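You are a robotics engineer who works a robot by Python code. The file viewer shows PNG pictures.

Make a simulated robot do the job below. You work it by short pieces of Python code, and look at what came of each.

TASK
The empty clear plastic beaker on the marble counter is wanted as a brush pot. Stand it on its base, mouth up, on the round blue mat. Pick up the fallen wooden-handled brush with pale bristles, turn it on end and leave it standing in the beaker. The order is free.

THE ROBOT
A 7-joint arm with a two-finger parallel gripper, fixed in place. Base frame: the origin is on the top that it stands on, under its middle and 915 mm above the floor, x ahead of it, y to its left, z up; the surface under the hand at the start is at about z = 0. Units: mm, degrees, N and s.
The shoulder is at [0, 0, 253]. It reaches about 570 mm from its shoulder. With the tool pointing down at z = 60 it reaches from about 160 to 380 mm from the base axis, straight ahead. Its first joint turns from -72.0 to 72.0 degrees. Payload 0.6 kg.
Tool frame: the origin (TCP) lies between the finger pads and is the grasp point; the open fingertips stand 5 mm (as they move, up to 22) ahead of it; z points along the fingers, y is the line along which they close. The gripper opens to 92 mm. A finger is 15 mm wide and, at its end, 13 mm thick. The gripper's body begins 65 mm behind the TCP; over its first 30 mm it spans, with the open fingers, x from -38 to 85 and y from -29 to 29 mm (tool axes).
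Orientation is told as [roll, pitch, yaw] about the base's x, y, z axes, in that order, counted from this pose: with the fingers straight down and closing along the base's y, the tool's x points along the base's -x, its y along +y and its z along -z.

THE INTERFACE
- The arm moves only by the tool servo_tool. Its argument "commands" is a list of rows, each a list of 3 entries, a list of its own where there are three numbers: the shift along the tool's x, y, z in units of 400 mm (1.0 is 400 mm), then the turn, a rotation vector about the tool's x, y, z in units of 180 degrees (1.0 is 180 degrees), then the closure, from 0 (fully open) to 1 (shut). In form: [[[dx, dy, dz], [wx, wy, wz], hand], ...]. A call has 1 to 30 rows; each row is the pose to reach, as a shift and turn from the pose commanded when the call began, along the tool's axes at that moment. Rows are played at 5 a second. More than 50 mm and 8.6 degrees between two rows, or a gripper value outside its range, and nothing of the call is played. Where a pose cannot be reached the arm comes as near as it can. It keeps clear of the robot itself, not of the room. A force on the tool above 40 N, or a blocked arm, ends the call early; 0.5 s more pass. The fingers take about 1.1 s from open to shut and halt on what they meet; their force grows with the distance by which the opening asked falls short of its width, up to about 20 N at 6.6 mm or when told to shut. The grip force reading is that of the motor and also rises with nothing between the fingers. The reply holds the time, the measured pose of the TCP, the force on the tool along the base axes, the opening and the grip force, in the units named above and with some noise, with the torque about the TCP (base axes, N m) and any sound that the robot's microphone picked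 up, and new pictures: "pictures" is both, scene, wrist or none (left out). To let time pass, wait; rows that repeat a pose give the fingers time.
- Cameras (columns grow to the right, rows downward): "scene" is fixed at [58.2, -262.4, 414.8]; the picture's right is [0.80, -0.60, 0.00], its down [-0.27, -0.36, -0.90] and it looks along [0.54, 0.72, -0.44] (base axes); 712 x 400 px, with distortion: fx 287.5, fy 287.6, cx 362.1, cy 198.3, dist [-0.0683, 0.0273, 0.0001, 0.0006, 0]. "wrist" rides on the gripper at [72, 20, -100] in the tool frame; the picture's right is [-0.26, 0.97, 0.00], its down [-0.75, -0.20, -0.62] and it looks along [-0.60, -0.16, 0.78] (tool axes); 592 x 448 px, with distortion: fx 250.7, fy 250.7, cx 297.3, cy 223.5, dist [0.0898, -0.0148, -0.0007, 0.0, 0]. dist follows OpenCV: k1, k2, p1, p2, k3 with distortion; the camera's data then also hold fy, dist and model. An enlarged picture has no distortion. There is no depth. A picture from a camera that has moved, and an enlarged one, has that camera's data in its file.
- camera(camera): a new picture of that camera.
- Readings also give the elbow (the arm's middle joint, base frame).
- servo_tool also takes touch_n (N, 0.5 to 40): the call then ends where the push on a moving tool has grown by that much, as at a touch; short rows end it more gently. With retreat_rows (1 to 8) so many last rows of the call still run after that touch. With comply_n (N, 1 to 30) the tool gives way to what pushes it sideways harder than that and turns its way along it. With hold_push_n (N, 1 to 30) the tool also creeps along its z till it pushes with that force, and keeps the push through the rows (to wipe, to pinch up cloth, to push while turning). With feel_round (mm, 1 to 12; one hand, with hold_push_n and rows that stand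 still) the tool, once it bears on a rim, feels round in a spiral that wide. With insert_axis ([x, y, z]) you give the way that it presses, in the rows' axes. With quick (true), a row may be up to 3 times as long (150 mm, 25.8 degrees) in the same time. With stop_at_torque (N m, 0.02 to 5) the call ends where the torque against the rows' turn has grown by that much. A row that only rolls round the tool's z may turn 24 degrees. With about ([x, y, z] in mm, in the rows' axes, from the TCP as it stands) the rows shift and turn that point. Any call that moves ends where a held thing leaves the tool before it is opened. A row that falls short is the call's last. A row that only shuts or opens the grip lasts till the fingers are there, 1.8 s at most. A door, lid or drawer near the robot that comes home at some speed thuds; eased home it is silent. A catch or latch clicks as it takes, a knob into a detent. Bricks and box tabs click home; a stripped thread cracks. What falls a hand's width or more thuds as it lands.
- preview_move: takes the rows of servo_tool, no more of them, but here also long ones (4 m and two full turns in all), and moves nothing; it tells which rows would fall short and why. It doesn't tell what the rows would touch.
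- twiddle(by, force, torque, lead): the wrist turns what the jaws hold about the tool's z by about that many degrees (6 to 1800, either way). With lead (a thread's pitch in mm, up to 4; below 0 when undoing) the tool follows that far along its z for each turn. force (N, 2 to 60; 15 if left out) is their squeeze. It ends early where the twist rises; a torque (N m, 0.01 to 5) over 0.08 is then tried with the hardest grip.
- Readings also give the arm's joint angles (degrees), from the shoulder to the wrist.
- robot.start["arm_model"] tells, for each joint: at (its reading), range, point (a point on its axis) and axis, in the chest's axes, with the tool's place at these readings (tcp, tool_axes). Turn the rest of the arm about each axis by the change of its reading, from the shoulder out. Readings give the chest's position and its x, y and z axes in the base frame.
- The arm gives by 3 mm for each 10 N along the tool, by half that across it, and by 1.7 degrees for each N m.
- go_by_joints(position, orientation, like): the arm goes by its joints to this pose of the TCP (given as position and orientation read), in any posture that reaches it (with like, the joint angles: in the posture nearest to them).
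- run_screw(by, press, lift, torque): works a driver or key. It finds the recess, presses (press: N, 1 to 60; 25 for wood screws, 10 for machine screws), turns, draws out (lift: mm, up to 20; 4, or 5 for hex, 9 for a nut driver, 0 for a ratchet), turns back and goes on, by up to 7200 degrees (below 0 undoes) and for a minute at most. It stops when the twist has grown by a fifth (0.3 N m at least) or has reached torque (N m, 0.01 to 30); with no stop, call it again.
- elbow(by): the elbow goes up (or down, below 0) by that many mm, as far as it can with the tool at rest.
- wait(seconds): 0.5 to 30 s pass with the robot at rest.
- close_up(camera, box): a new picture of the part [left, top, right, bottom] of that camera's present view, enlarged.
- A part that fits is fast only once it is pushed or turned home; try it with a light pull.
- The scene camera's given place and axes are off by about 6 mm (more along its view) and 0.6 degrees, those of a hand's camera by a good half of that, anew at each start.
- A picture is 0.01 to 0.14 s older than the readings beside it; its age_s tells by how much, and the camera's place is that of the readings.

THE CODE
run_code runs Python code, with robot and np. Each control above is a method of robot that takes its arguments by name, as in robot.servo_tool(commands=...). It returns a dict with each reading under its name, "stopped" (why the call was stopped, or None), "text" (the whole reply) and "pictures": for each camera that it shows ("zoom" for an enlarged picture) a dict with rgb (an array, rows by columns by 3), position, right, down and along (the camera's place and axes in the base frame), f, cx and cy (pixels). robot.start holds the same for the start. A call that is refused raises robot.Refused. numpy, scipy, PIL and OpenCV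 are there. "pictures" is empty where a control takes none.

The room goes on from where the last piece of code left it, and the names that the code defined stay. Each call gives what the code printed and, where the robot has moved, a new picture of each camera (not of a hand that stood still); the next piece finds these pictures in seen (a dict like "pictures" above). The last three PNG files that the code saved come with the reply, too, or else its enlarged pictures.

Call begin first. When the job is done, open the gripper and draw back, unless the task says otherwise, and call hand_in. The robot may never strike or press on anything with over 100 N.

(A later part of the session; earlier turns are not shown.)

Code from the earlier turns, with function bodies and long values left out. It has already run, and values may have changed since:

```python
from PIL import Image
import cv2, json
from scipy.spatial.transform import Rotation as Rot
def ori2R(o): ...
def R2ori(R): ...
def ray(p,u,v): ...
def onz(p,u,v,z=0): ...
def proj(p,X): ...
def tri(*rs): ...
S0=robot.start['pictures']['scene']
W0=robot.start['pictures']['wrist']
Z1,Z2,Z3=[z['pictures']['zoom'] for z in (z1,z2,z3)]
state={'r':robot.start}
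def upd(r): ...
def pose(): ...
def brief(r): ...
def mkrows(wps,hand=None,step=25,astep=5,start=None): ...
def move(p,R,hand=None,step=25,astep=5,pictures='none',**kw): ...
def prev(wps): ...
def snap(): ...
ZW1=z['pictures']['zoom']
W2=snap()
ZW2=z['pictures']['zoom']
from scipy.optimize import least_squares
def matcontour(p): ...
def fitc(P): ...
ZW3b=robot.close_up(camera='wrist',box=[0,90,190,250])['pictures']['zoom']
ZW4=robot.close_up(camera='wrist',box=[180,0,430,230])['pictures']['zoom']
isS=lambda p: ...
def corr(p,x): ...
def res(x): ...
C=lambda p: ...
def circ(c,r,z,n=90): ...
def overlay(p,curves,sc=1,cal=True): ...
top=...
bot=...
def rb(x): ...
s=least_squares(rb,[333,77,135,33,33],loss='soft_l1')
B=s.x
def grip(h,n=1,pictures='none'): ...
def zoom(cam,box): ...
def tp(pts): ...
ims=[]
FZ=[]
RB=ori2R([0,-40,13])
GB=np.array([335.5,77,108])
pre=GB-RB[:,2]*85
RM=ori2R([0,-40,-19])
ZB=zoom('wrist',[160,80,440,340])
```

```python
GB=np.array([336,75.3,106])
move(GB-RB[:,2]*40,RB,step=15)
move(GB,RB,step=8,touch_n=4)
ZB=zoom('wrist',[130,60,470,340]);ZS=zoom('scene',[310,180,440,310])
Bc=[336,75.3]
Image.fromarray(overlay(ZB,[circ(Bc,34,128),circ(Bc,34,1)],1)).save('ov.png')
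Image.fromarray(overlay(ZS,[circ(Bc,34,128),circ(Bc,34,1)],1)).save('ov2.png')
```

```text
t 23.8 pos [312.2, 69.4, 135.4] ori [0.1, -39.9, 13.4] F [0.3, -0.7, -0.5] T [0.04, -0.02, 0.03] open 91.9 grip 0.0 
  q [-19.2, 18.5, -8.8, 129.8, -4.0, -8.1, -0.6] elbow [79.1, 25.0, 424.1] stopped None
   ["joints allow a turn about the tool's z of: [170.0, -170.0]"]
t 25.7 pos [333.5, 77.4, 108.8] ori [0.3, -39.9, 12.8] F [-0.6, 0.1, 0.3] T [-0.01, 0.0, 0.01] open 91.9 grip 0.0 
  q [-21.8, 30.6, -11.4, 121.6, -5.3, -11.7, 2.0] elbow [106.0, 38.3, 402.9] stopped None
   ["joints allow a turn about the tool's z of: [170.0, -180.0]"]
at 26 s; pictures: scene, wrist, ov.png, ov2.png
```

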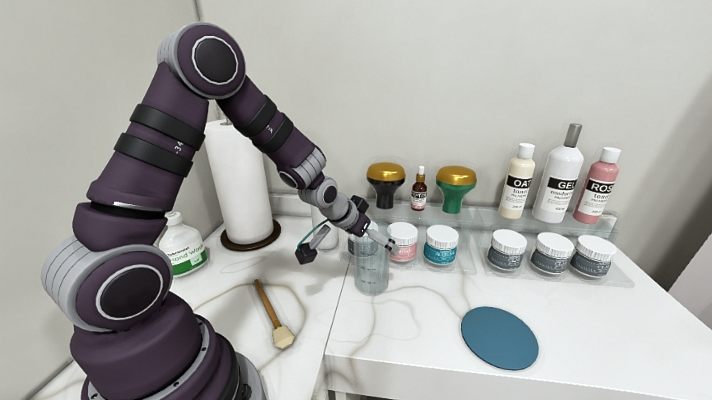

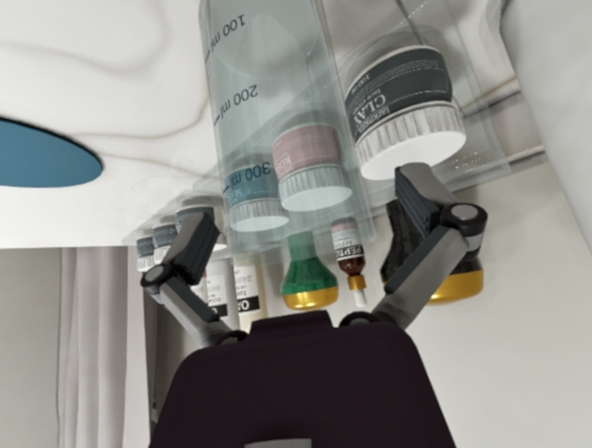

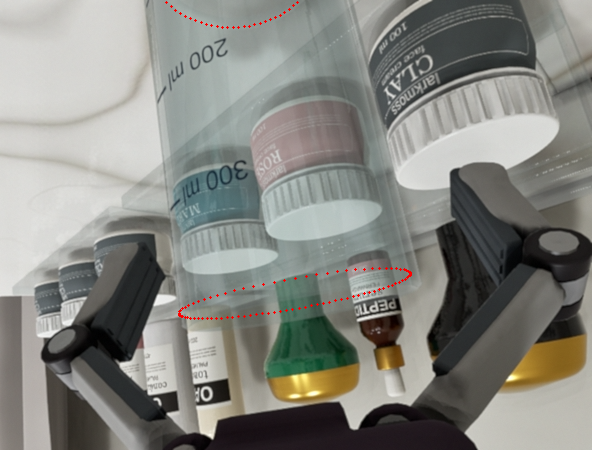

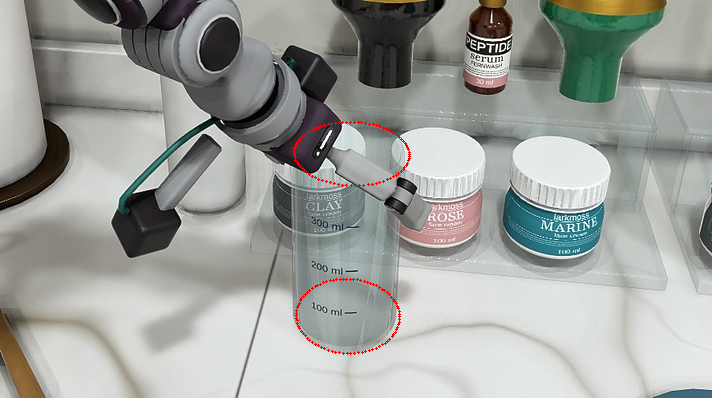

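```python
move([334,76,106],RB,step=3)
for w in (78,70,64): grip(1-w/92,3)
```

```text
t 26.5 pos [335.1, 73.9, 103.0] ori [-0.2, -40.2, 13.2] F [0.4, 0.1, -0.5] T [-0.03, 0.03, -0.05] open 91.9 grip 0.1 
  q [-21.5, 31.8, -11.5, 121.6, -5.4, -13.2, 1.6] elbow [112.9, 39.0, 404.4] stopped None
   ["joints allow a turn about the tool's z of: [170.0, -180.0]"]
hand 0.15217391304347827 open 77.7 grip 0.0 [335.1, 73.9, 103.0] [-0.2, -0.6, 0.4] None
hand 0.23913043478260865 open 70.2 grip 0.1 [335.1, 73.9, 103.0] [1.0, 0.0, -0.6] None
hand 0.30434782608695654 open 67.2 grip 7.4 [335.1, 73.9, 103.0] [0.2, 0.1, 0.3] None
at 30 s; pictures: scene, wrist
```

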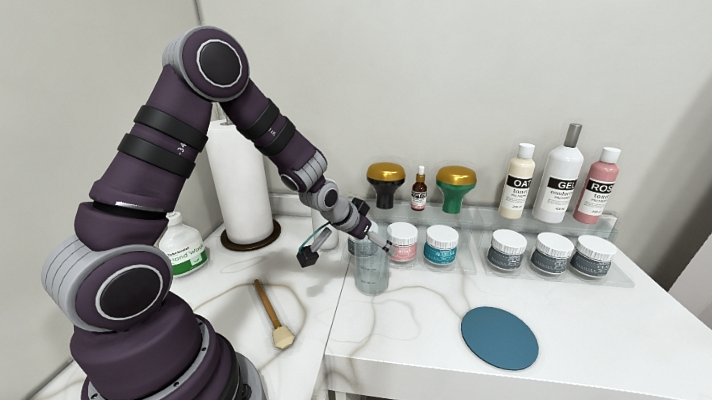

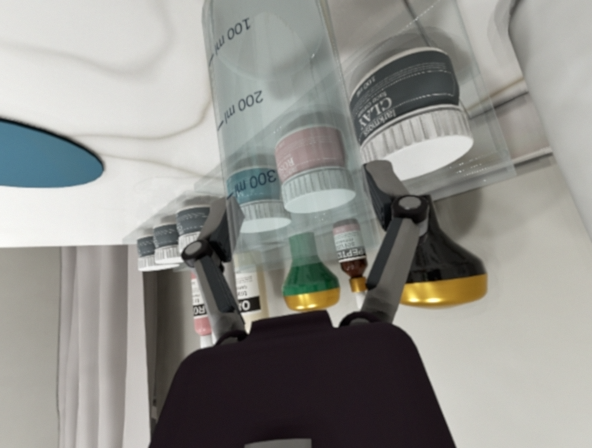

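```python
grip(1-62/92,3)
print(robot.wait(seconds=1)['ft_force'])
Pg,Rg=pose()
move(Pg+[-5,-3,40],RB,step=8)
print(robot.wait(seconds=1)['ft_force'])
ZS=zoom('scene',[300,160,440,310])
```

```text
hand 0.32608695652173914 open 67.2 grip 11.8 [335.1, 73.9, 103.1] [-0.4, -0.2, 0.5] None
[0.2, 0.0, 0.5]
t 33.3 pos [329.2, 72.3, 143.0] ori [-0.2, -40.3, 13.1] F [0.1, 0.0, -0.9] T [0.0, 0.02, 0.02] open 67.2 grip 12.4 
  q [-21.8, 20.8, -12.2, 123.1, -4.8, -3.9, 0.3] elbow [81.8, 28.3, 419.3] stopped None
   ["joints allow a turn about the tool's z of: [170.0, -170.0]"]
[0.3, 0.6, -0.9]
at 34 s; pictures: scene, wrist, 057_zoom.png
```

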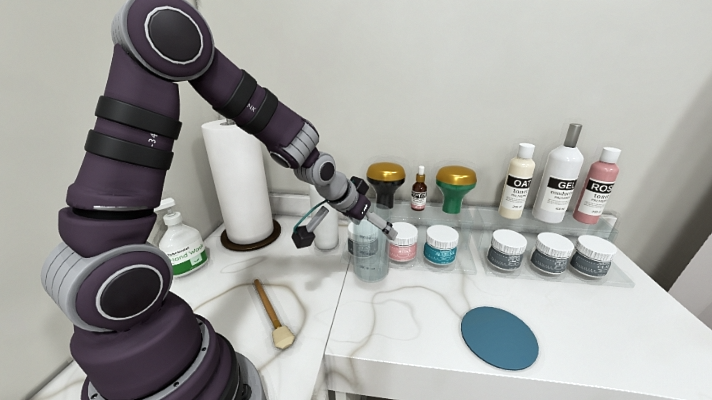

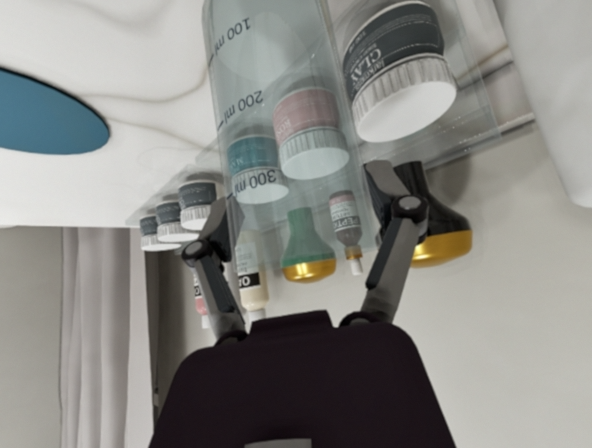

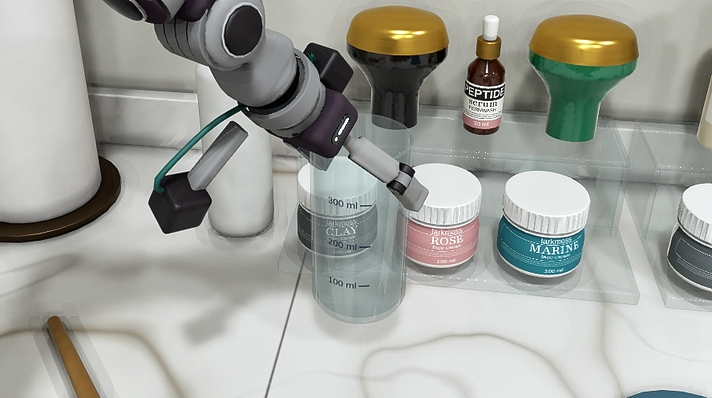

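```python
print(onz(C(S0),509,238,78),onz(C(S0),555,241,78))
move([350,-40,145],[0,-40.2,-5],step=18,astep=3)
RM=ori2R([0,-40.2,-19])
move([425,-145,135],RM,step=18,astep=3)
P,_=pose()
ZS=zoom('scene',[430,220,570,385])
Image.fromarray(overlay(ZS,[circ(P,34,P[2]+26),circ(P,34,P[2]-103),circ([425,-145],59,3)],2)).save('ov2.png')
```

```text
[587.9 -55.2  78. ] [ 653.9 -118.9   78. ]
t 36.0 pos [344.7, -5.4, 145.4] ori [0.1, -39.8, 0.3] F [-1.0, 0.7, 0.5] T [-0.01, -0.03, -0.05] open 71.3 grip 2.8 
  q [-12.1, 22.4, -17.6, 120.0, -8.2, -1.5, 0.6] elbow [94.7, 13.3, 420.0] stopped stopped in row 7: the held thing left the tool; the commanded pose is now the measured one
   ["joints allow a turn about the tool's z of: [170.0, -170.0]", 'stopped in row 7: the held thing left the tool; the commanded pose is now the measured one']
t 38.5 pos [414.3, -126.5, 135.7] ori [0.3, -39.8, -16.0] F [0.7, 0.3, 0.9] T [-0.02, -0.01, 0.01] open 62.1 grip 0.0 
  q [6.5, 46.2, -19.9, 81.6, -14.4, 12.5, 9.0] elbow [148.7, -24.6, 369.5] stopped stopped in row 9: the held thing left the tool; the commanded pose is now the measured one
   ["joints allow a turn about the tool's z of: [240.0, -240.0]", 'stopped in row 9: the held thing left the tool; the commanded pose is now the measured one']
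at 39 s; pictures: scene, wrist, ov2.png
```

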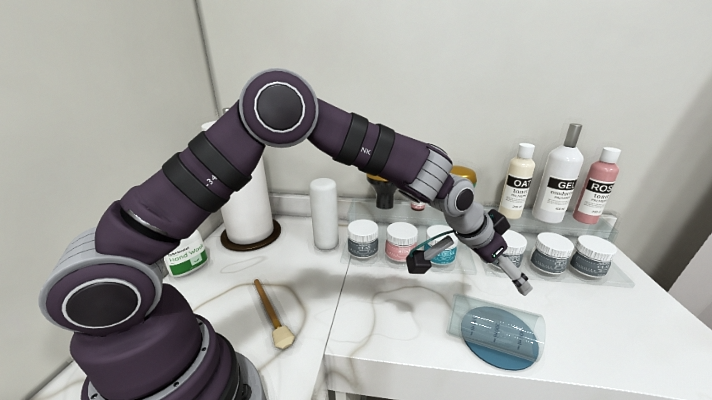

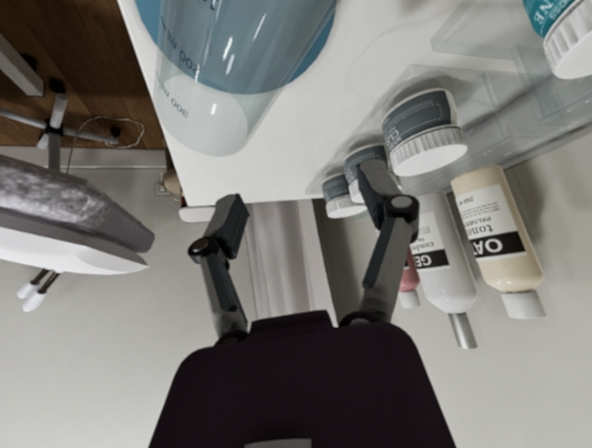

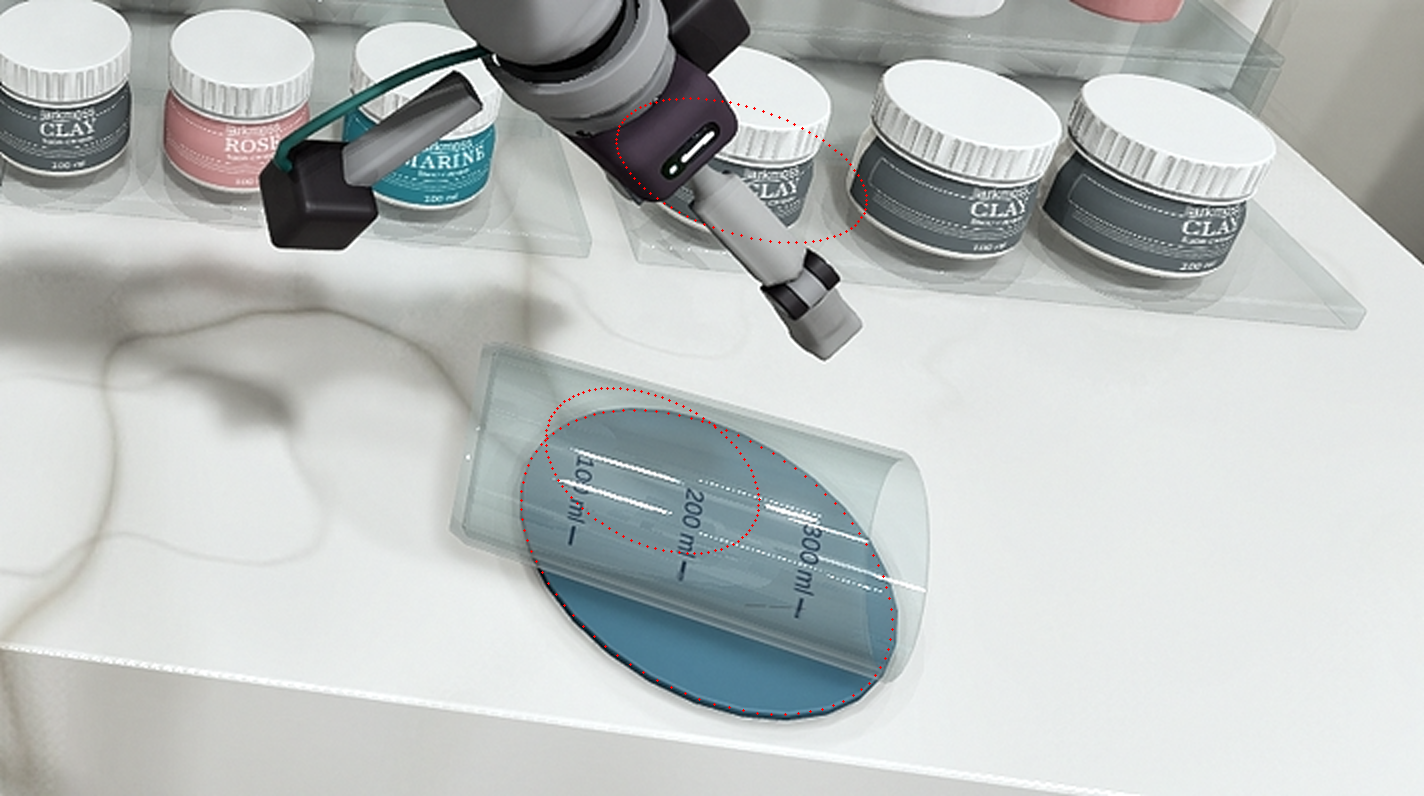

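```python
class Stop(Exception): pass
_move=move
def move(*a,ok=False,**k):
    r=_move(*a,**k)
    if r['stopped'] and not ok: raise Stop(r['stopped'])
    return r
ZL0=zoom('scene',[430,280,560,380])
grip(0,3)
move([385,-120,190],[0,-20,-18])
ZL1=zoom('scene',[430,280,560,380])
print(np.abs(ZL0['rgb'].astype(float)-ZL1['rgb']).mean())
WL1=snap();ZWL1=zoom('wrist',[150,0,420,210])
Image.fromarray(ZL1['rgb']).resize((1424,796),Image.BICUBIC).save('a.png')
Image.fromarray(ZWL1['rgb']).resize((1184,900),Image.BICUBIC).save('b.png')
```

```text
hand 0 open 92.2 grip 0.0 [413.9, -126.1, 135.6] [-0.1, 0.1, -0.4] None
t 41.2 pos [384.9, -120.2, 189.0] ori [-0.2, -19.8, -18.0] F [-0.1, 0.9, 0.1] T [-0.02, 0.01, -0.02] open 92.2 grip 0.1 
  q [14.0, 46.0, -12.5, 52.7, -20.1, 60.3, 16.3] elbow [144.2, -41.0, 372.1] stopped None
   ["joints allow a turn about the tool's z of: [230.0, -230.0]"]
5.5299637231099315
at 41 s; pictures: scene, wrist, a.png, b.png
```

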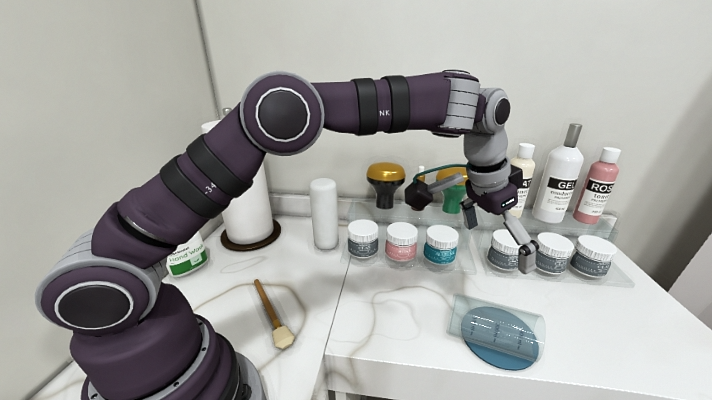

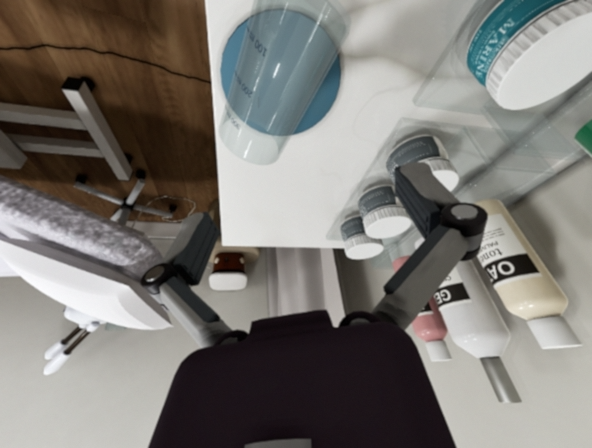

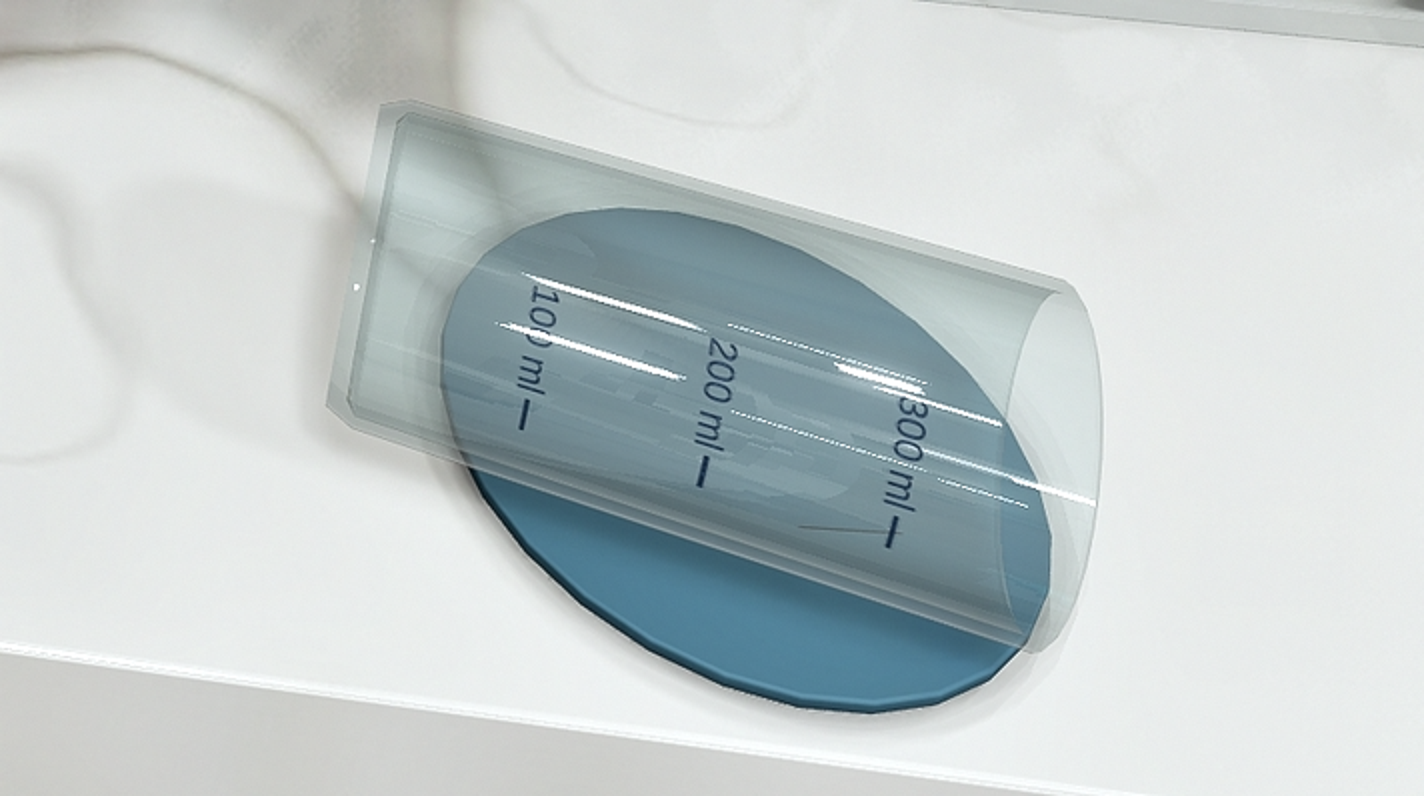

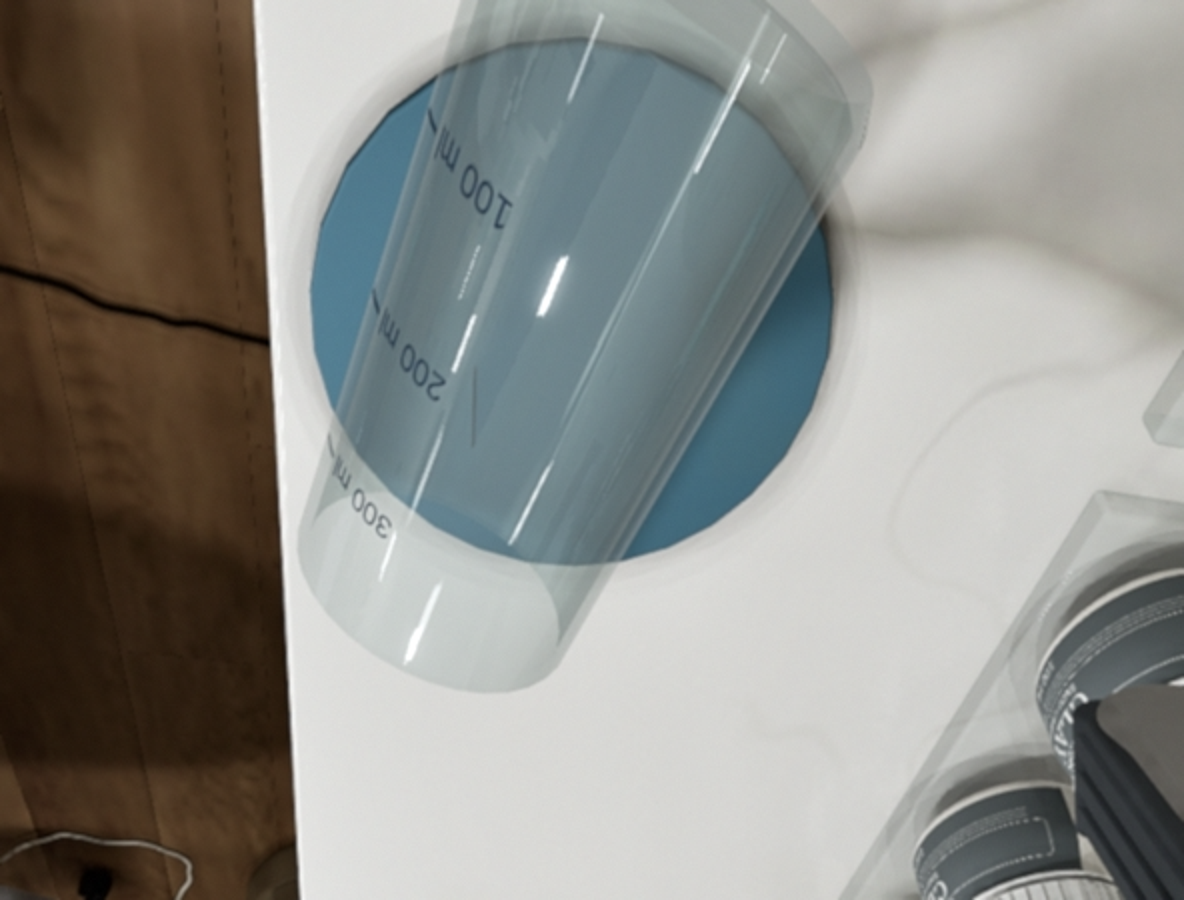

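```python
def cylcurves(b,a,L=130,r=34):
    a=np.array(a,float);a/=np.linalg.norm(a)
    u=np.cross(a,[0,0,1.]) if abs(a[2])<.9 else np.cross(a,[1.,0,0]);u/=np.linalg.norm(u);v=np.cross(a,u)
    t=np.linspace(0,2*np.pi,90)[:,None]
    c=r*(np.cos(t)*u+np.sin(t)*v)
    return [np.array(b)+c,np.array(b)+a*L+c]
def fitlying(side,mouth,base,x0,zfix=None):
    def f(x):
        b=x[:3];a=np.array([np.cos(np.radians(x[3])),np.sin(np.radians(x[3])),0]);o_=[]
        for p,u,v in side:
            o,d=ray(C(p),u,v);n=np.cross(d,a);n/=np.linalg.norm(n);o_.append(abs((o-b)@n)-x[5])
        for pts,L in ((mouth,x[4]),(base,0)):
            cv=cylcurves(b,a,L,x[5])[1]
            t=np.linspace(0,89,1500);cv=np.stack([np.interp(t,np.arange(90),cv[:,i]) for i in range(3)],1)
            for p,u,v in pts:
                o,d=ray(C(p),u,v);o_.append(np.linalg.norm(np.cross(cv-o,d),axis=1).min())
        o_+=[(x[4]-130)/2,(x[5]-33.8)/.5,(x[2]-zfix)/1.]
        return np.array(o_)
    s=least_squares(f,x0,loss='soft_l1',diff_step=1e-3);print(s.x,s.fun);return s.x
h=lambda p,pts:[(p,u/2,v/2) for u,v in pts]
side=h(ZL1,[(420,101),(1060,279),(355,431),(1025,651)])+h(ZWL1,[(458,5),(303,520),(850,170),(562,660)])
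mouth=h(ZL1,[(1102,400),(1085,560),(1003,440),(1001,560),(1090,320)])+h(ZWL1,[(330,615),(410,672),(490,692),(545,678)])
base=h(ZL1,[(380,106),(327,402),(355,240)])+h(ZWL1,[(872,85),(820,15)])
L=fitlying(side,mouth,base,[385,-85,37,-55,130,34],37)
a=np.array([np.cos(np.radians(L[3])),np.sin(np.radians(L[3])),0])
print(L[:3]+a*130)
Image.fromarray(np.hstack([cv2.copyMakeBorder(overlay(ZL1,cylcurves(L[:3],a)),0,52,0,0,0),overlay(ZWL1,cylcurves(L[:3],a))])).save('ov.png')
print('edge',[onz(C(ZL1),u/2,v/2,0) for u,v in [(0,650),(1230,795)]],'tray',onz(C(ZWL1),1100/2,492/2,3),onz(C(ZWL1),1145/2,420/2,3))
AM=robot.start['arm_model'];CH=np.array([0,0,253.])
def fk(q):
    T=np.eye(4);pts=[]
    for i in range(7):
        ax=np.array(AM['axis'][i]);pt=np.array(AM['point'][i])
        pts.append(T[:3,:3]@pt+T[:3,3]+CH)
        R=Rot.from_rotvec(ax/np.linalg.norm(ax)*np.radians(q[i]-AM['at'][i])).as_matrix()
        M=np.eye(4);M[:3,:3]=R;M[:3,3]=pt-R@pt;T=T@M
    return T[:3,:3]@AM['tcp']+T[:3,3]+CH,T[:3,:3]@np.array(AM['tool_axes']).T,np.array(pts)
print(fk(state['r']['joint angles'])[0],R2ori(fk(state['r']['joint angles'])[1]))
lo,hi=np.array(AM['range']).T
def ik(p,R,q0=None):
    q0=np.clip(np.array(state['r']['joint angles'] if q0 is None else q0,float),lo+1,hi-1)
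    def f(q):
        P,Rq,_=fk(q);return np.r_[P-p,Rot.from_matrix(R.T@Rq).as_rotvec()*200,(q-q0)*.003]
    s=least_squares(f,q0,bounds=(lo,hi));return s.x,np.linalg.norm(s.fun[:6])
```

```text
[370.8 -83.7  37.7 -59.5 130.2  34. ] [-0.2  0.1  0.7 -0.1 -0.1  0.2  0.8  0.2  0.8  1.   0.6  0.6  0.8  0.5  0.2  0.5  0.4  0.8  0.3  0.5  1.1  1.   0.1  0.5  0.7]
[ 436.7 -195.8   37.7]
edge [array([266.5, -85.4,   0. ]), array([ 430.1, -241.4,    0. ])] tray [541.7 -50.9   3. ] [526.3 -35.8   3. ]
[ 385.3 -120.3  189.9] [ -0.2 -19.9 -18.1]
at 41 s; pictures: ov.png
```

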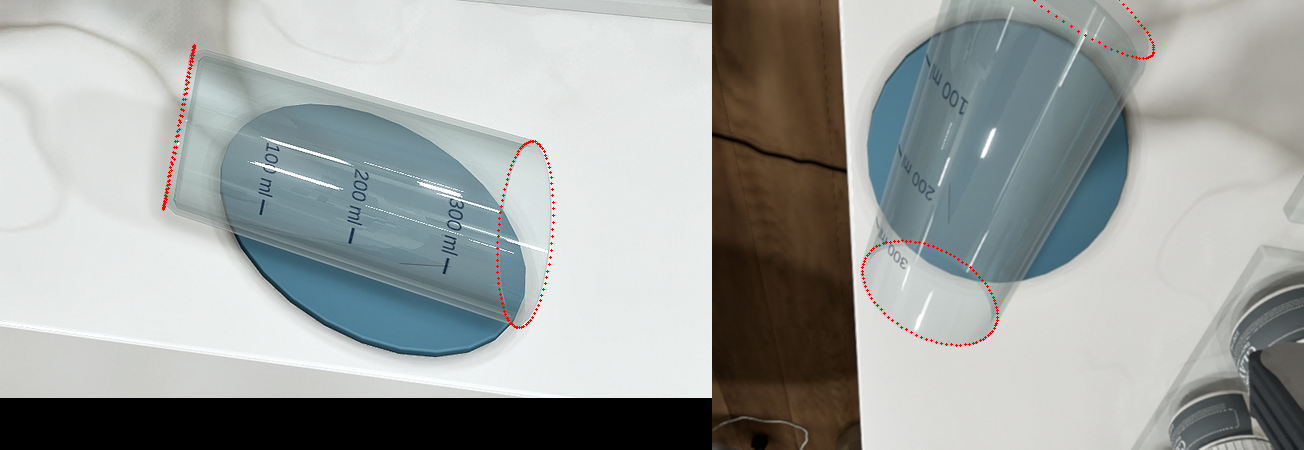

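```python
def hd(phi): return np.array([np.cos(np.radians(phi)),np.sin(np.radians(phi)),0])
G1=np.array([370.8,-83.7,37.5])+hd(-59.5)*45
R1=ori2R([0,-22,-59.5])
phi2=-65
G2=np.array([285,35,34.]);G1b=G2-hd(phi2)*55
wps=[(G1-R1[:,2]*90,R1),(G1,R1),(G1+[0,0,25],R1),(G1b+[0,0,25],ori2R([0,-22,phi2])),(G1b,ori2R([0,-22,phi2])),((G1b+G2)/2,ori2R([0,9,phi2])),(G2,ori2R([0,40,phi2])),(G2+[0,0,50],ori2R([0,40,phi2])),(G2+[10,-10,95],ori2R([0,0,-50])),([320,0,130],ori2R([0,-50,-20])),([425,-145,125],ori2R([0,-50,-19])),([425,-145,103],ori2R([0,-50,-19]))]
q=None
for p,R in wps:
    q,e=ik(np.array(p,float),R,q);print(np.array(p),R2ori(R),q,round(e,1),fk(q)[2][[3,5]].ravel())
prev(wps);
```

```text
[376.5 -93.4 120.9] [  0.  -22.  -59.5] [ -3.6  52.6 -15.1  64.2   9.4  50.9  47.1] 0.0 [164.3   4.3 350.9 341.5 -34.  291.5]
[ 393.6 -122.5   37.5] [  0.  -22.  -59.5] [  3.9  74.7 -13.5  46.3   6.5  45.9  48.4] 0.0 [188.3 -18.  281.9 358.7 -63.1 208.1]
[ 393.6 -122.5   62.5] [  0.  -22.  -59.5] [  3.5  69.7 -14.   48.6   6.3  48.5  47.4] 0.0 [185.1 -16.7 298.3 358.7 -63.1 233.1]
[261.8  84.8  59. ] [  0. -22. -65.] [-33.3  46.    5.6  99.6  31.7  35.1  83.9] 0.0 [126.1  85.4 368.8 232.6 147.3 229.6]
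[261.8  84.8  34. ] [  0. -22. -65.] [-33.   51.7   5.8  98.2  30.8  31.   85.8] 0.0 [135.5  90.7 353.1 232.6 147.3 204.6]
[273.4  59.9  34. ] [  0.   9. -65.] [ 0.8 50.4 10.1 95.  -1.  38.  71.4] 0.0 [160.6   1.5 356.9 285.5  33.8 215.7]
[285.  35.  34.] [ -0.  40. -65.] [ 27.   77.   26.9  59.5 -12.4  71.9  61.9] 0.0 [173.6 -77.  276.1 335.  -72.2 175. ]
[285.  35.  84.] [ -0.  40. -65.] [ 30.   67.2  31.7  65.1 -11.9  76.1  66. ] 0.0 [164.1 -81.1 308.7 335.  -72.2 225. ]
[295.  25. 129.] [  0.   0. -50.] [ 2.3 34.5 12.9 89.  13.3 56.5 47.3] 0.0 [126.    0.1 397.  295.   25.  313. ]
[320   0 130] [ -0. -50. -20.] [-12.6  27.7  11.5 132.2  37.6 -18.5  40.3] 0.0 [104.3  28.  410.9 187.5  48.2 248.3]
[ 425 -145  125] [  0. -50. -19.] [16.5 48.7 -3.6 86.2 -1.7 -5.   2. ] 0.0 [150.8 -46.3 361.3 291.7 -99.1 243.3]
[ 425 -145  103] [  0. -50. -19.] [16.6 53.2 -3.5 85.5 -1.6 -8.7  2.1] 0.0 [158.3 -48.7 348.7 291.7 -99.1 221.3]
every row is in reach
at 41 s; pictures: scene, wrist
```

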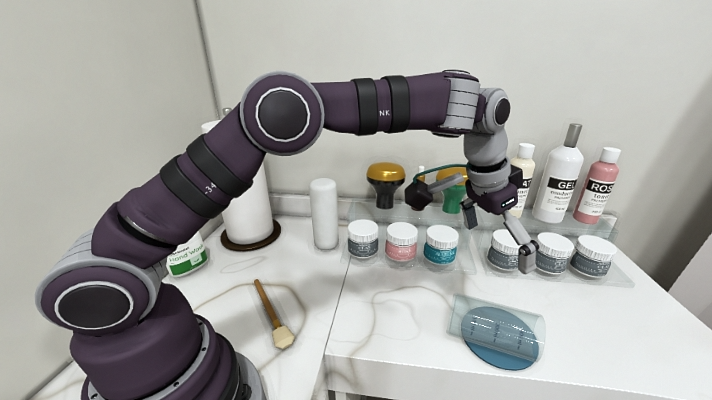

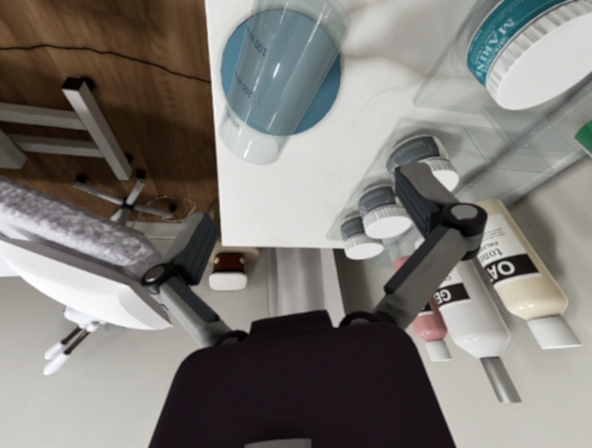

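```python
move(G1-R1[:,2]*110,R1)
move(G1-R1[:,2]*60,R1,step=12,touch_n=4)
Z=zoom('wrist',[130,0,470,300])
Image.fromarray(overlay(Z,cylcurves(L[:3],a)+[tp([[0,y,z] for y in (-46,0,46) for z in range(0,70,5)])],2)).save('ov.png')
```

```text
t 43.5 pos [373.2, -85.4, 140.9] ori [0.0, -22.1, -59.9] F [0.2, -0.8, 0.5] T [0.02, -0.01, -0.03] open 92.2 grip 0.0 
  q [-5.9, 49.0, -16.7, 65.3, 9.4, 53.8, 47.7] elbow [157.3, 6.1, 360.4] stopped None
   ["joints allow a turn about the tool's z of: [190.0, -290.0]"]
t 46.0 pos [382.4, -102.3, 91.8] ori [0.5, -21.8, -59.5] F [0.8, 0.5, 0.5] T [-0.01, 0.01, 0.04] open 92.2 grip 0.0 
  q [-0.9, 58.5, -14.5, 61.6, 7.2, 47.1, 48.2] elbow [174.4, -3.5, 334.7] stopped None
   ["joints allow a turn about the tool's z of: [190.0, -300.0]"]
at 46 s; pictures: scene, wrist, ov.png
```

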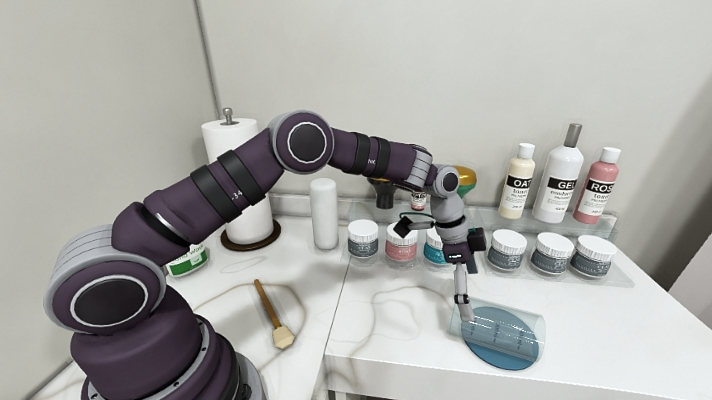

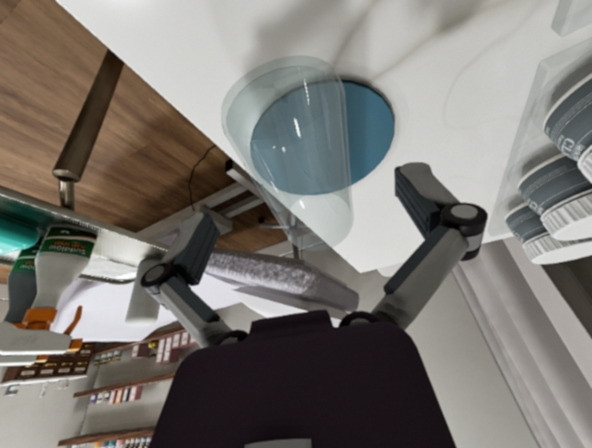

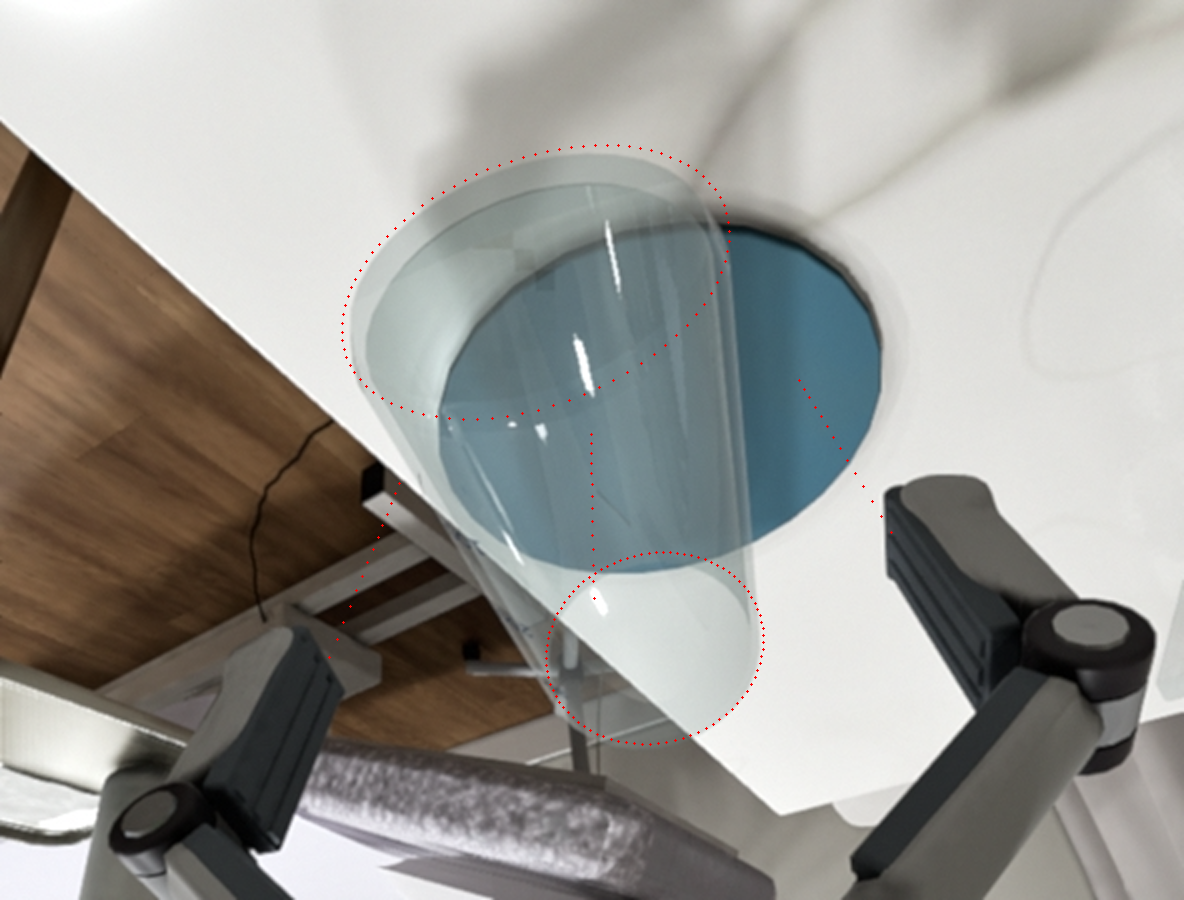

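```python
move(G1,R1,step=8,touch_n=4)
for w in (76,70,59): grip(1-w/92,3)
brief(upd(robot.wait(seconds=0.5)))
Pg,Rg=pose()
```

```text
t 49.0 pos [393.0, -122.6, 37.2] ori [0.0, -22.0, -59.3] F [-0.3, 0.3, 0.1] T [0.01, 0.01, -0.03] open 92.2 grip 0.1 
  q [3.9, 74.6, -13.9, 46.5, 5.9, 45.7, 48.5] elbow [186.1, -18.4, 281.9] stopped None
   ["joints allow a turn about the tool's z of: [160.0, -270.0]"]
hand 0.17391304347826086 open 75.9 grip 0.1 [393.0, -122.7, 37.2] [0.1, -0.2, -0.1] None
hand 0.23913043478260865 open 69.9 grip 0.1 [393.0, -122.7, 37.2] [0.1, -0.1, -0.1] None
hand 0.3586956521739131 open 65.9 grip 19.5 [393.0, -122.7, 37.5] [-0.3, -0.4, 0.5] None
t 53.0 pos [393.0, -122.7, 37.5] ori [0.0, -22.0, -59.3] F [0.4, 0.8, 0.1] T [0.04, 0.0, -0.03] open 65.9 grip 19.3 
  q [3.9, 74.6, -13.9, 46.5, 5.9, 45.8, 48.5] elbow [186.1, -18.4, 281.9] stopped None
   ['mean force: [-0.38, 0.17, 0.46]']
at 53 s; pictures: scene, wrist
```

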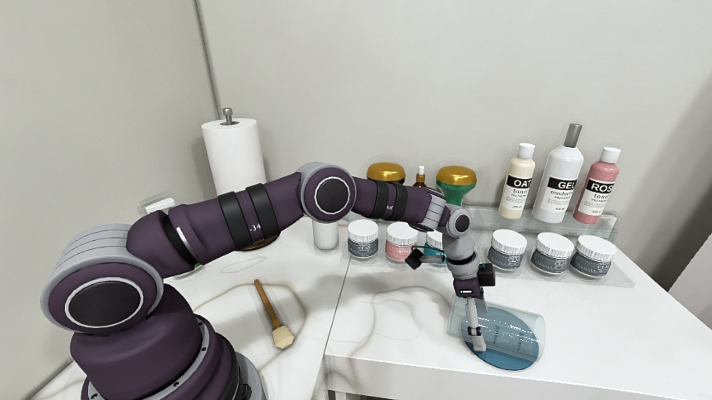

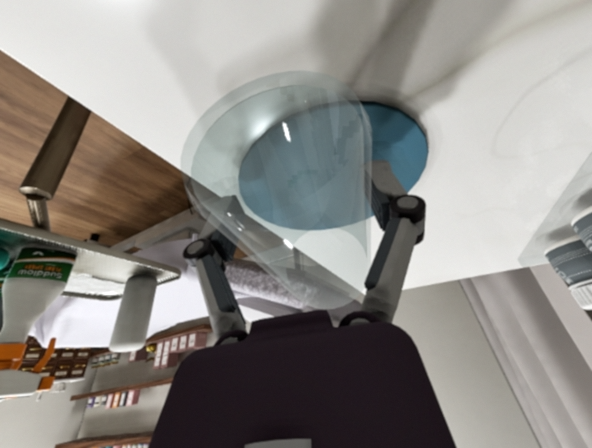

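```python
move(Pg+[0,0,16],R1,step=5)
Z=zoom('scene',[430,270,560,380])
move([345,-20,52],[0,-22,-61],step=12,astep=2)
move(G1b+[0,0,14],[0,-22,phi2],step=12,astep=2)
Z=zoom('scene',[280,220,420,340])
```

```text
t 54.4 pos [394.3, -123.7, 53.1] ori [-0.1, -22.0, -59.3] F [-0.3, 0.4, -1.4] T [0.07, 0.01, 0.03] open 65.9 grip 19.3 
  q [3.7, 71.3, -14.1, 48.2, 5.9, 47.3, 47.8] elbow [187.5, -17.9, 294.7] stopped None
   ["joints allow a turn about the tool's z of: [170.0, -270.0]"]
t 56.8 pos [345.9, -20.4, 52.8] ori [0.1, -22.2, -61.2] F [-0.1, 0.4, -1.3] T [0.0, 0.02, 0.01] open 65.9 grip 19.5 
  q [-15.0, 55.3, -7.5, 82.0, 18.2, 34.5, 60.8] elbow [166.1, 42.5, 341.7] stopped None
   ["joints allow a turn about the tool's z of: [150.0, -290.0]"]
t 59.7 pos [260.5, 84.8, 47.8] ori [-0.4, -21.9, -64.9] F [-0.2, -0.4, -0.7] T [0.01, -0.03, 0.01] open 65.9 grip 19.3 
  q [-33.4, 48.6, 5.4, 99.1, 30.9, 33.5, 85.0] elbow [130.5, 88.0, 360.9] stopped None
   ["joints allow a turn about the tool's z of: [100.0, -290.0]"]
at 60 s; pictures: scene, wrist, 083_zoom.png, 086_zoom.png
```

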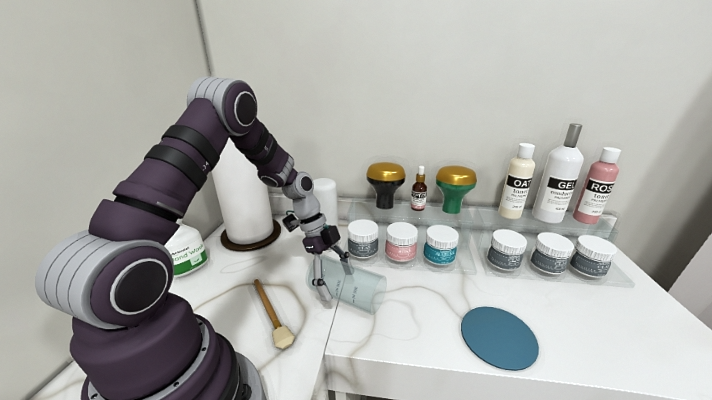

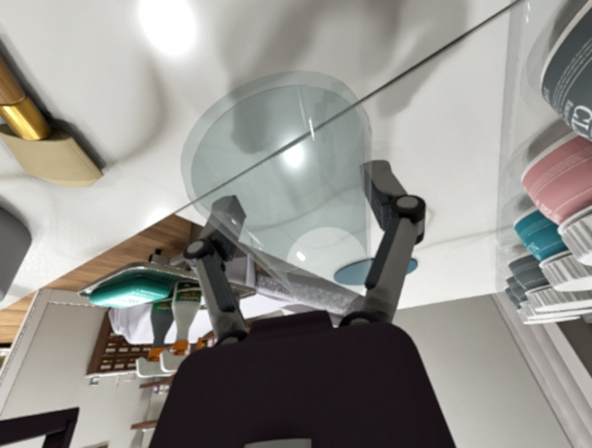

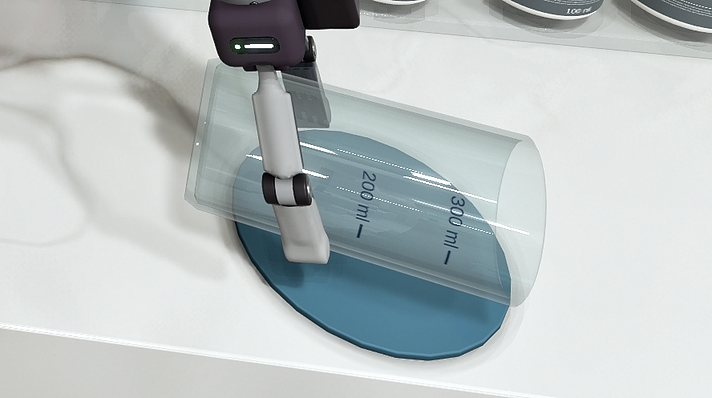

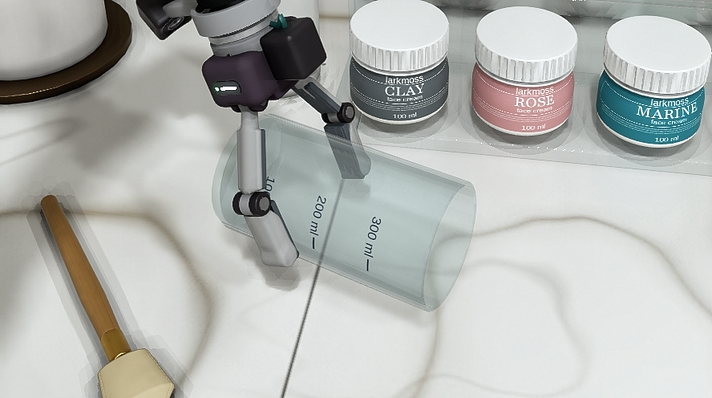

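```python
P,R=pose()
r=move([P[0],P[1],31],R,step=1.5,touch_n=2.5,ok=True)
brief(upd(robot.wait(seconds=0.5)))
```

```text
t 62.5 pos [261.1, 84.6, 34.1] ori [-0.3, -21.9, -64.8] F [-0.1, -0.4, 0.9] T [-0.02, -0.01, -0.02] open 65.9 grip 19.7 
  q [-33.2, 51.6, 5.5, 98.2, 30.5, 31.4, 85.8] elbow [134.1, 92.9, 353.0] stopped stopped in row 12: the force on the tool changed by as much as was asked; the commanded pose now lies on the row's line, as far along as the tool got
   ["joints allow a turn about the tool's z of: [100.0, -290.0]", "stopped in row 12: the force on the tool changed by as much as was asked; the commanded pose now lies on the row's line, as far along as the tool got"]
t 63.0 pos [261.1, 84.6, 34.1] ori [-0.3, -21.9, -64.8] F [0.1, -0.6, -0.1] T [-0.02, 0.01, -0.01] open 65.9 grip 19.3 
  q [-33.2, 51.6, 5.5, 98.2, 30.5, 31.4, 85.8] elbow [134.1, 92.9, 353.0] stopped None
   ['mean force: [0.41, 0.1, 0.19]']
at 63 s; pictures: scene, wrist
```

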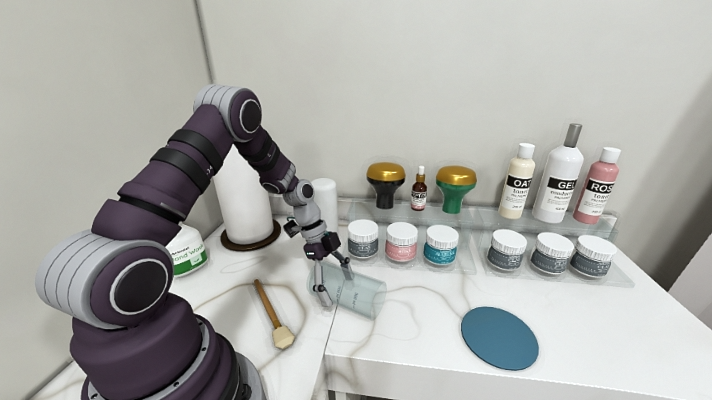

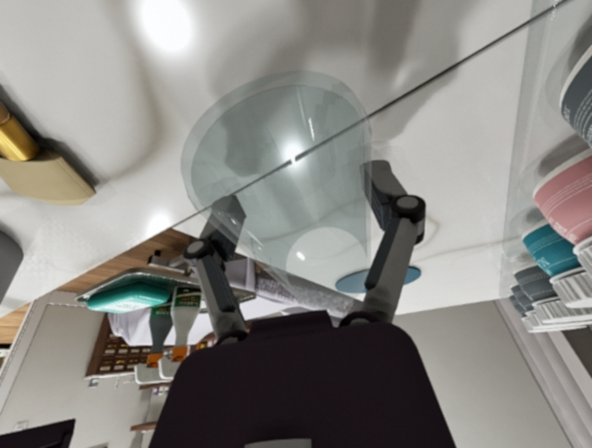

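```python
Pl,Rl=pose()
for w in (66,72,80): grip(1-w/92,3)
upd(robot.wait(seconds=1))
grip(0,3)
Za=zoom('scene',[290,240,410,340])
upd(robot.wait(seconds=1.5))
Zb=zoom('scene',[290,240,410,340])
a2=hd(-65);b2=np.array([Pl[0],Pl[1],34])-a2*45
Image.fromarray(np.vstack([overlay(Za,cylcurves(b2,a2)),overlay(Zb,cylcurves(b2,a2))])).save('ov.png')
```

```text
hand 0.28260869565217395 open 65.9 grip 0.1 [261.1, 84.7, 34.0] [0.1, -0.7, 0.9] None
hand 0.21739130434782605 open 72.2 grip 0.1 [261.1, 84.7, 34.1] [-0.5, -0.2, 0.6] None
hand 0.13043478260869568 open 79.9 grip 0.0 [261.1, 84.6, 34.1] [0.2, -0.7, 0.1] None
hand 0 open 92.2 grip 0.0 [261.1, 84.7, 34.1] [-0.6, 1.0, -0.3] None
at 70 s; pictures: scene, wrist, ov.png
```

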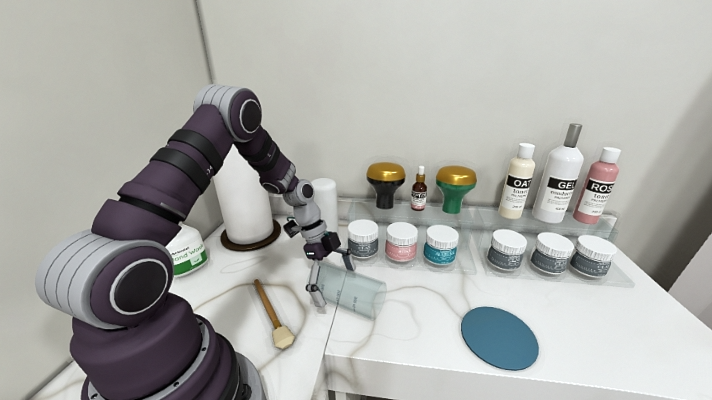

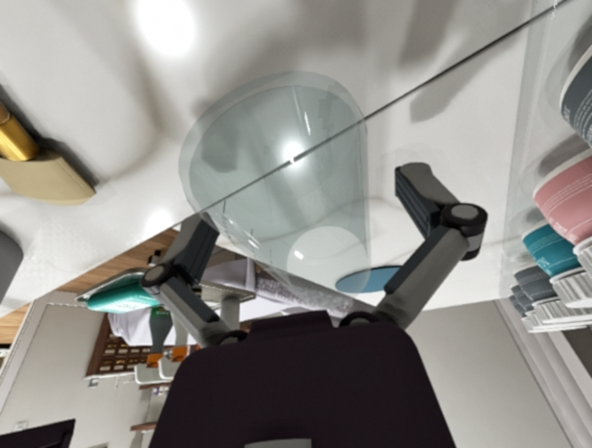

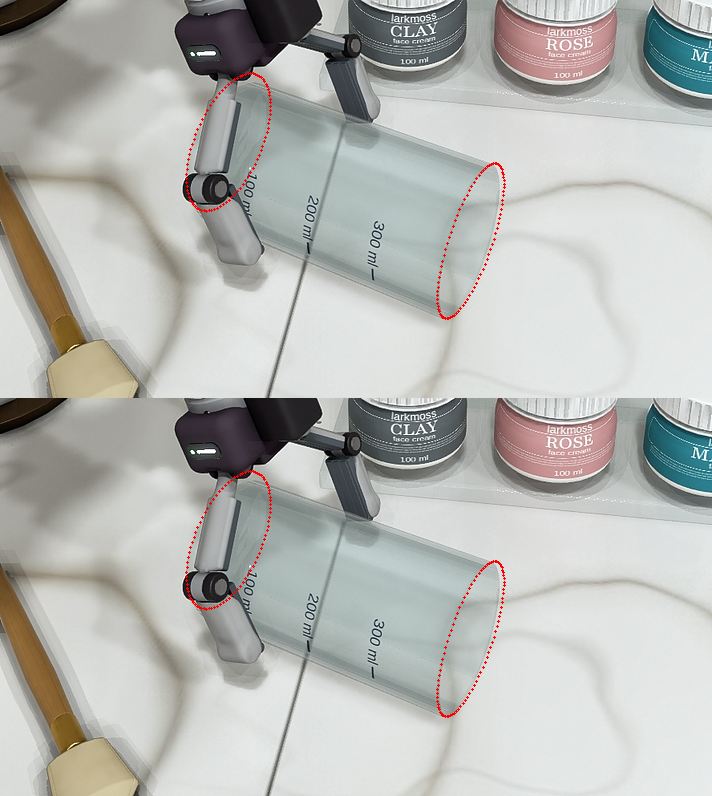

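```python
b2=b2+np.array([-0.9,-0.5,0])
G2=b2+a2*97
move(b2+a2*55+[0,0,14],[0,0,-65],step=6,astep=3,touch_n=4)
move(b2+a2*92+[0,0,10],[0,25,-65],step=6,astep=3,touch_n=4)
move(G2,[0,40,-65],step=6,astep=3,touch_n=4)
Zs=zoom('scene',[290,200,450,350]);Zw=zoom('wrist',[100,60,500,360])
Image.fromarray(overlay(Zs,cylcurves(b2,a2))).save('ov.png');Image.fromarray(overlay(Zw,cylcurves(b2,a2))).save('ov2.png')
```

```text
t 72.2 pos [264.8, 75.1, 48.8] ori [0.3, -0.1, -65.1] F [-0.3, 0.1, -0.3] T [0.01, -0.01, 0.01] open 92.2 grip 0.0 
  q [-10.4, 43.8, 8.9, 101.3, 7.5, 34.8, 77.6] elbow [148.5, 33.0, 376.2] stopped None
   ["joints allow a turn about the tool's z of: [120.0, -280.0]"]
t 74.5 pos [280.4, 43.6, 42.8] ori [-0.3, 24.9, -65.0] F [-0.6, 0.0, 0.6] T [-0.04, 0.02, 0.0] open 92.2 grip 0.1 
  q [15.8, 59.0, 13.2, 80.8, -16.0, 53.8, 69.4] elbow [169.8, -42.9, 330.7] stopped None
   ["joints allow a turn about the tool's z of: [160.0, -280.0]"]
t 76.2 pos [281.5, 35.8, 34.5] ori [-0.1, 40.0, -65.3] F [0.0, 0.1, 0.6] T [0.0, -0.04, 0.0] open 92.2 grip 0.0 
  q [26.6, 75.8, 22.8, 61.5, -22.2, 70.1, 69.2] elbow [172.7, -74.0, 279.9] stopped None
   ["joints allow a turn about the tool's z of: [190.0, -300.0]"]
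at 76 s; pictures: scene, wrist, ov.png, ov2.png
```

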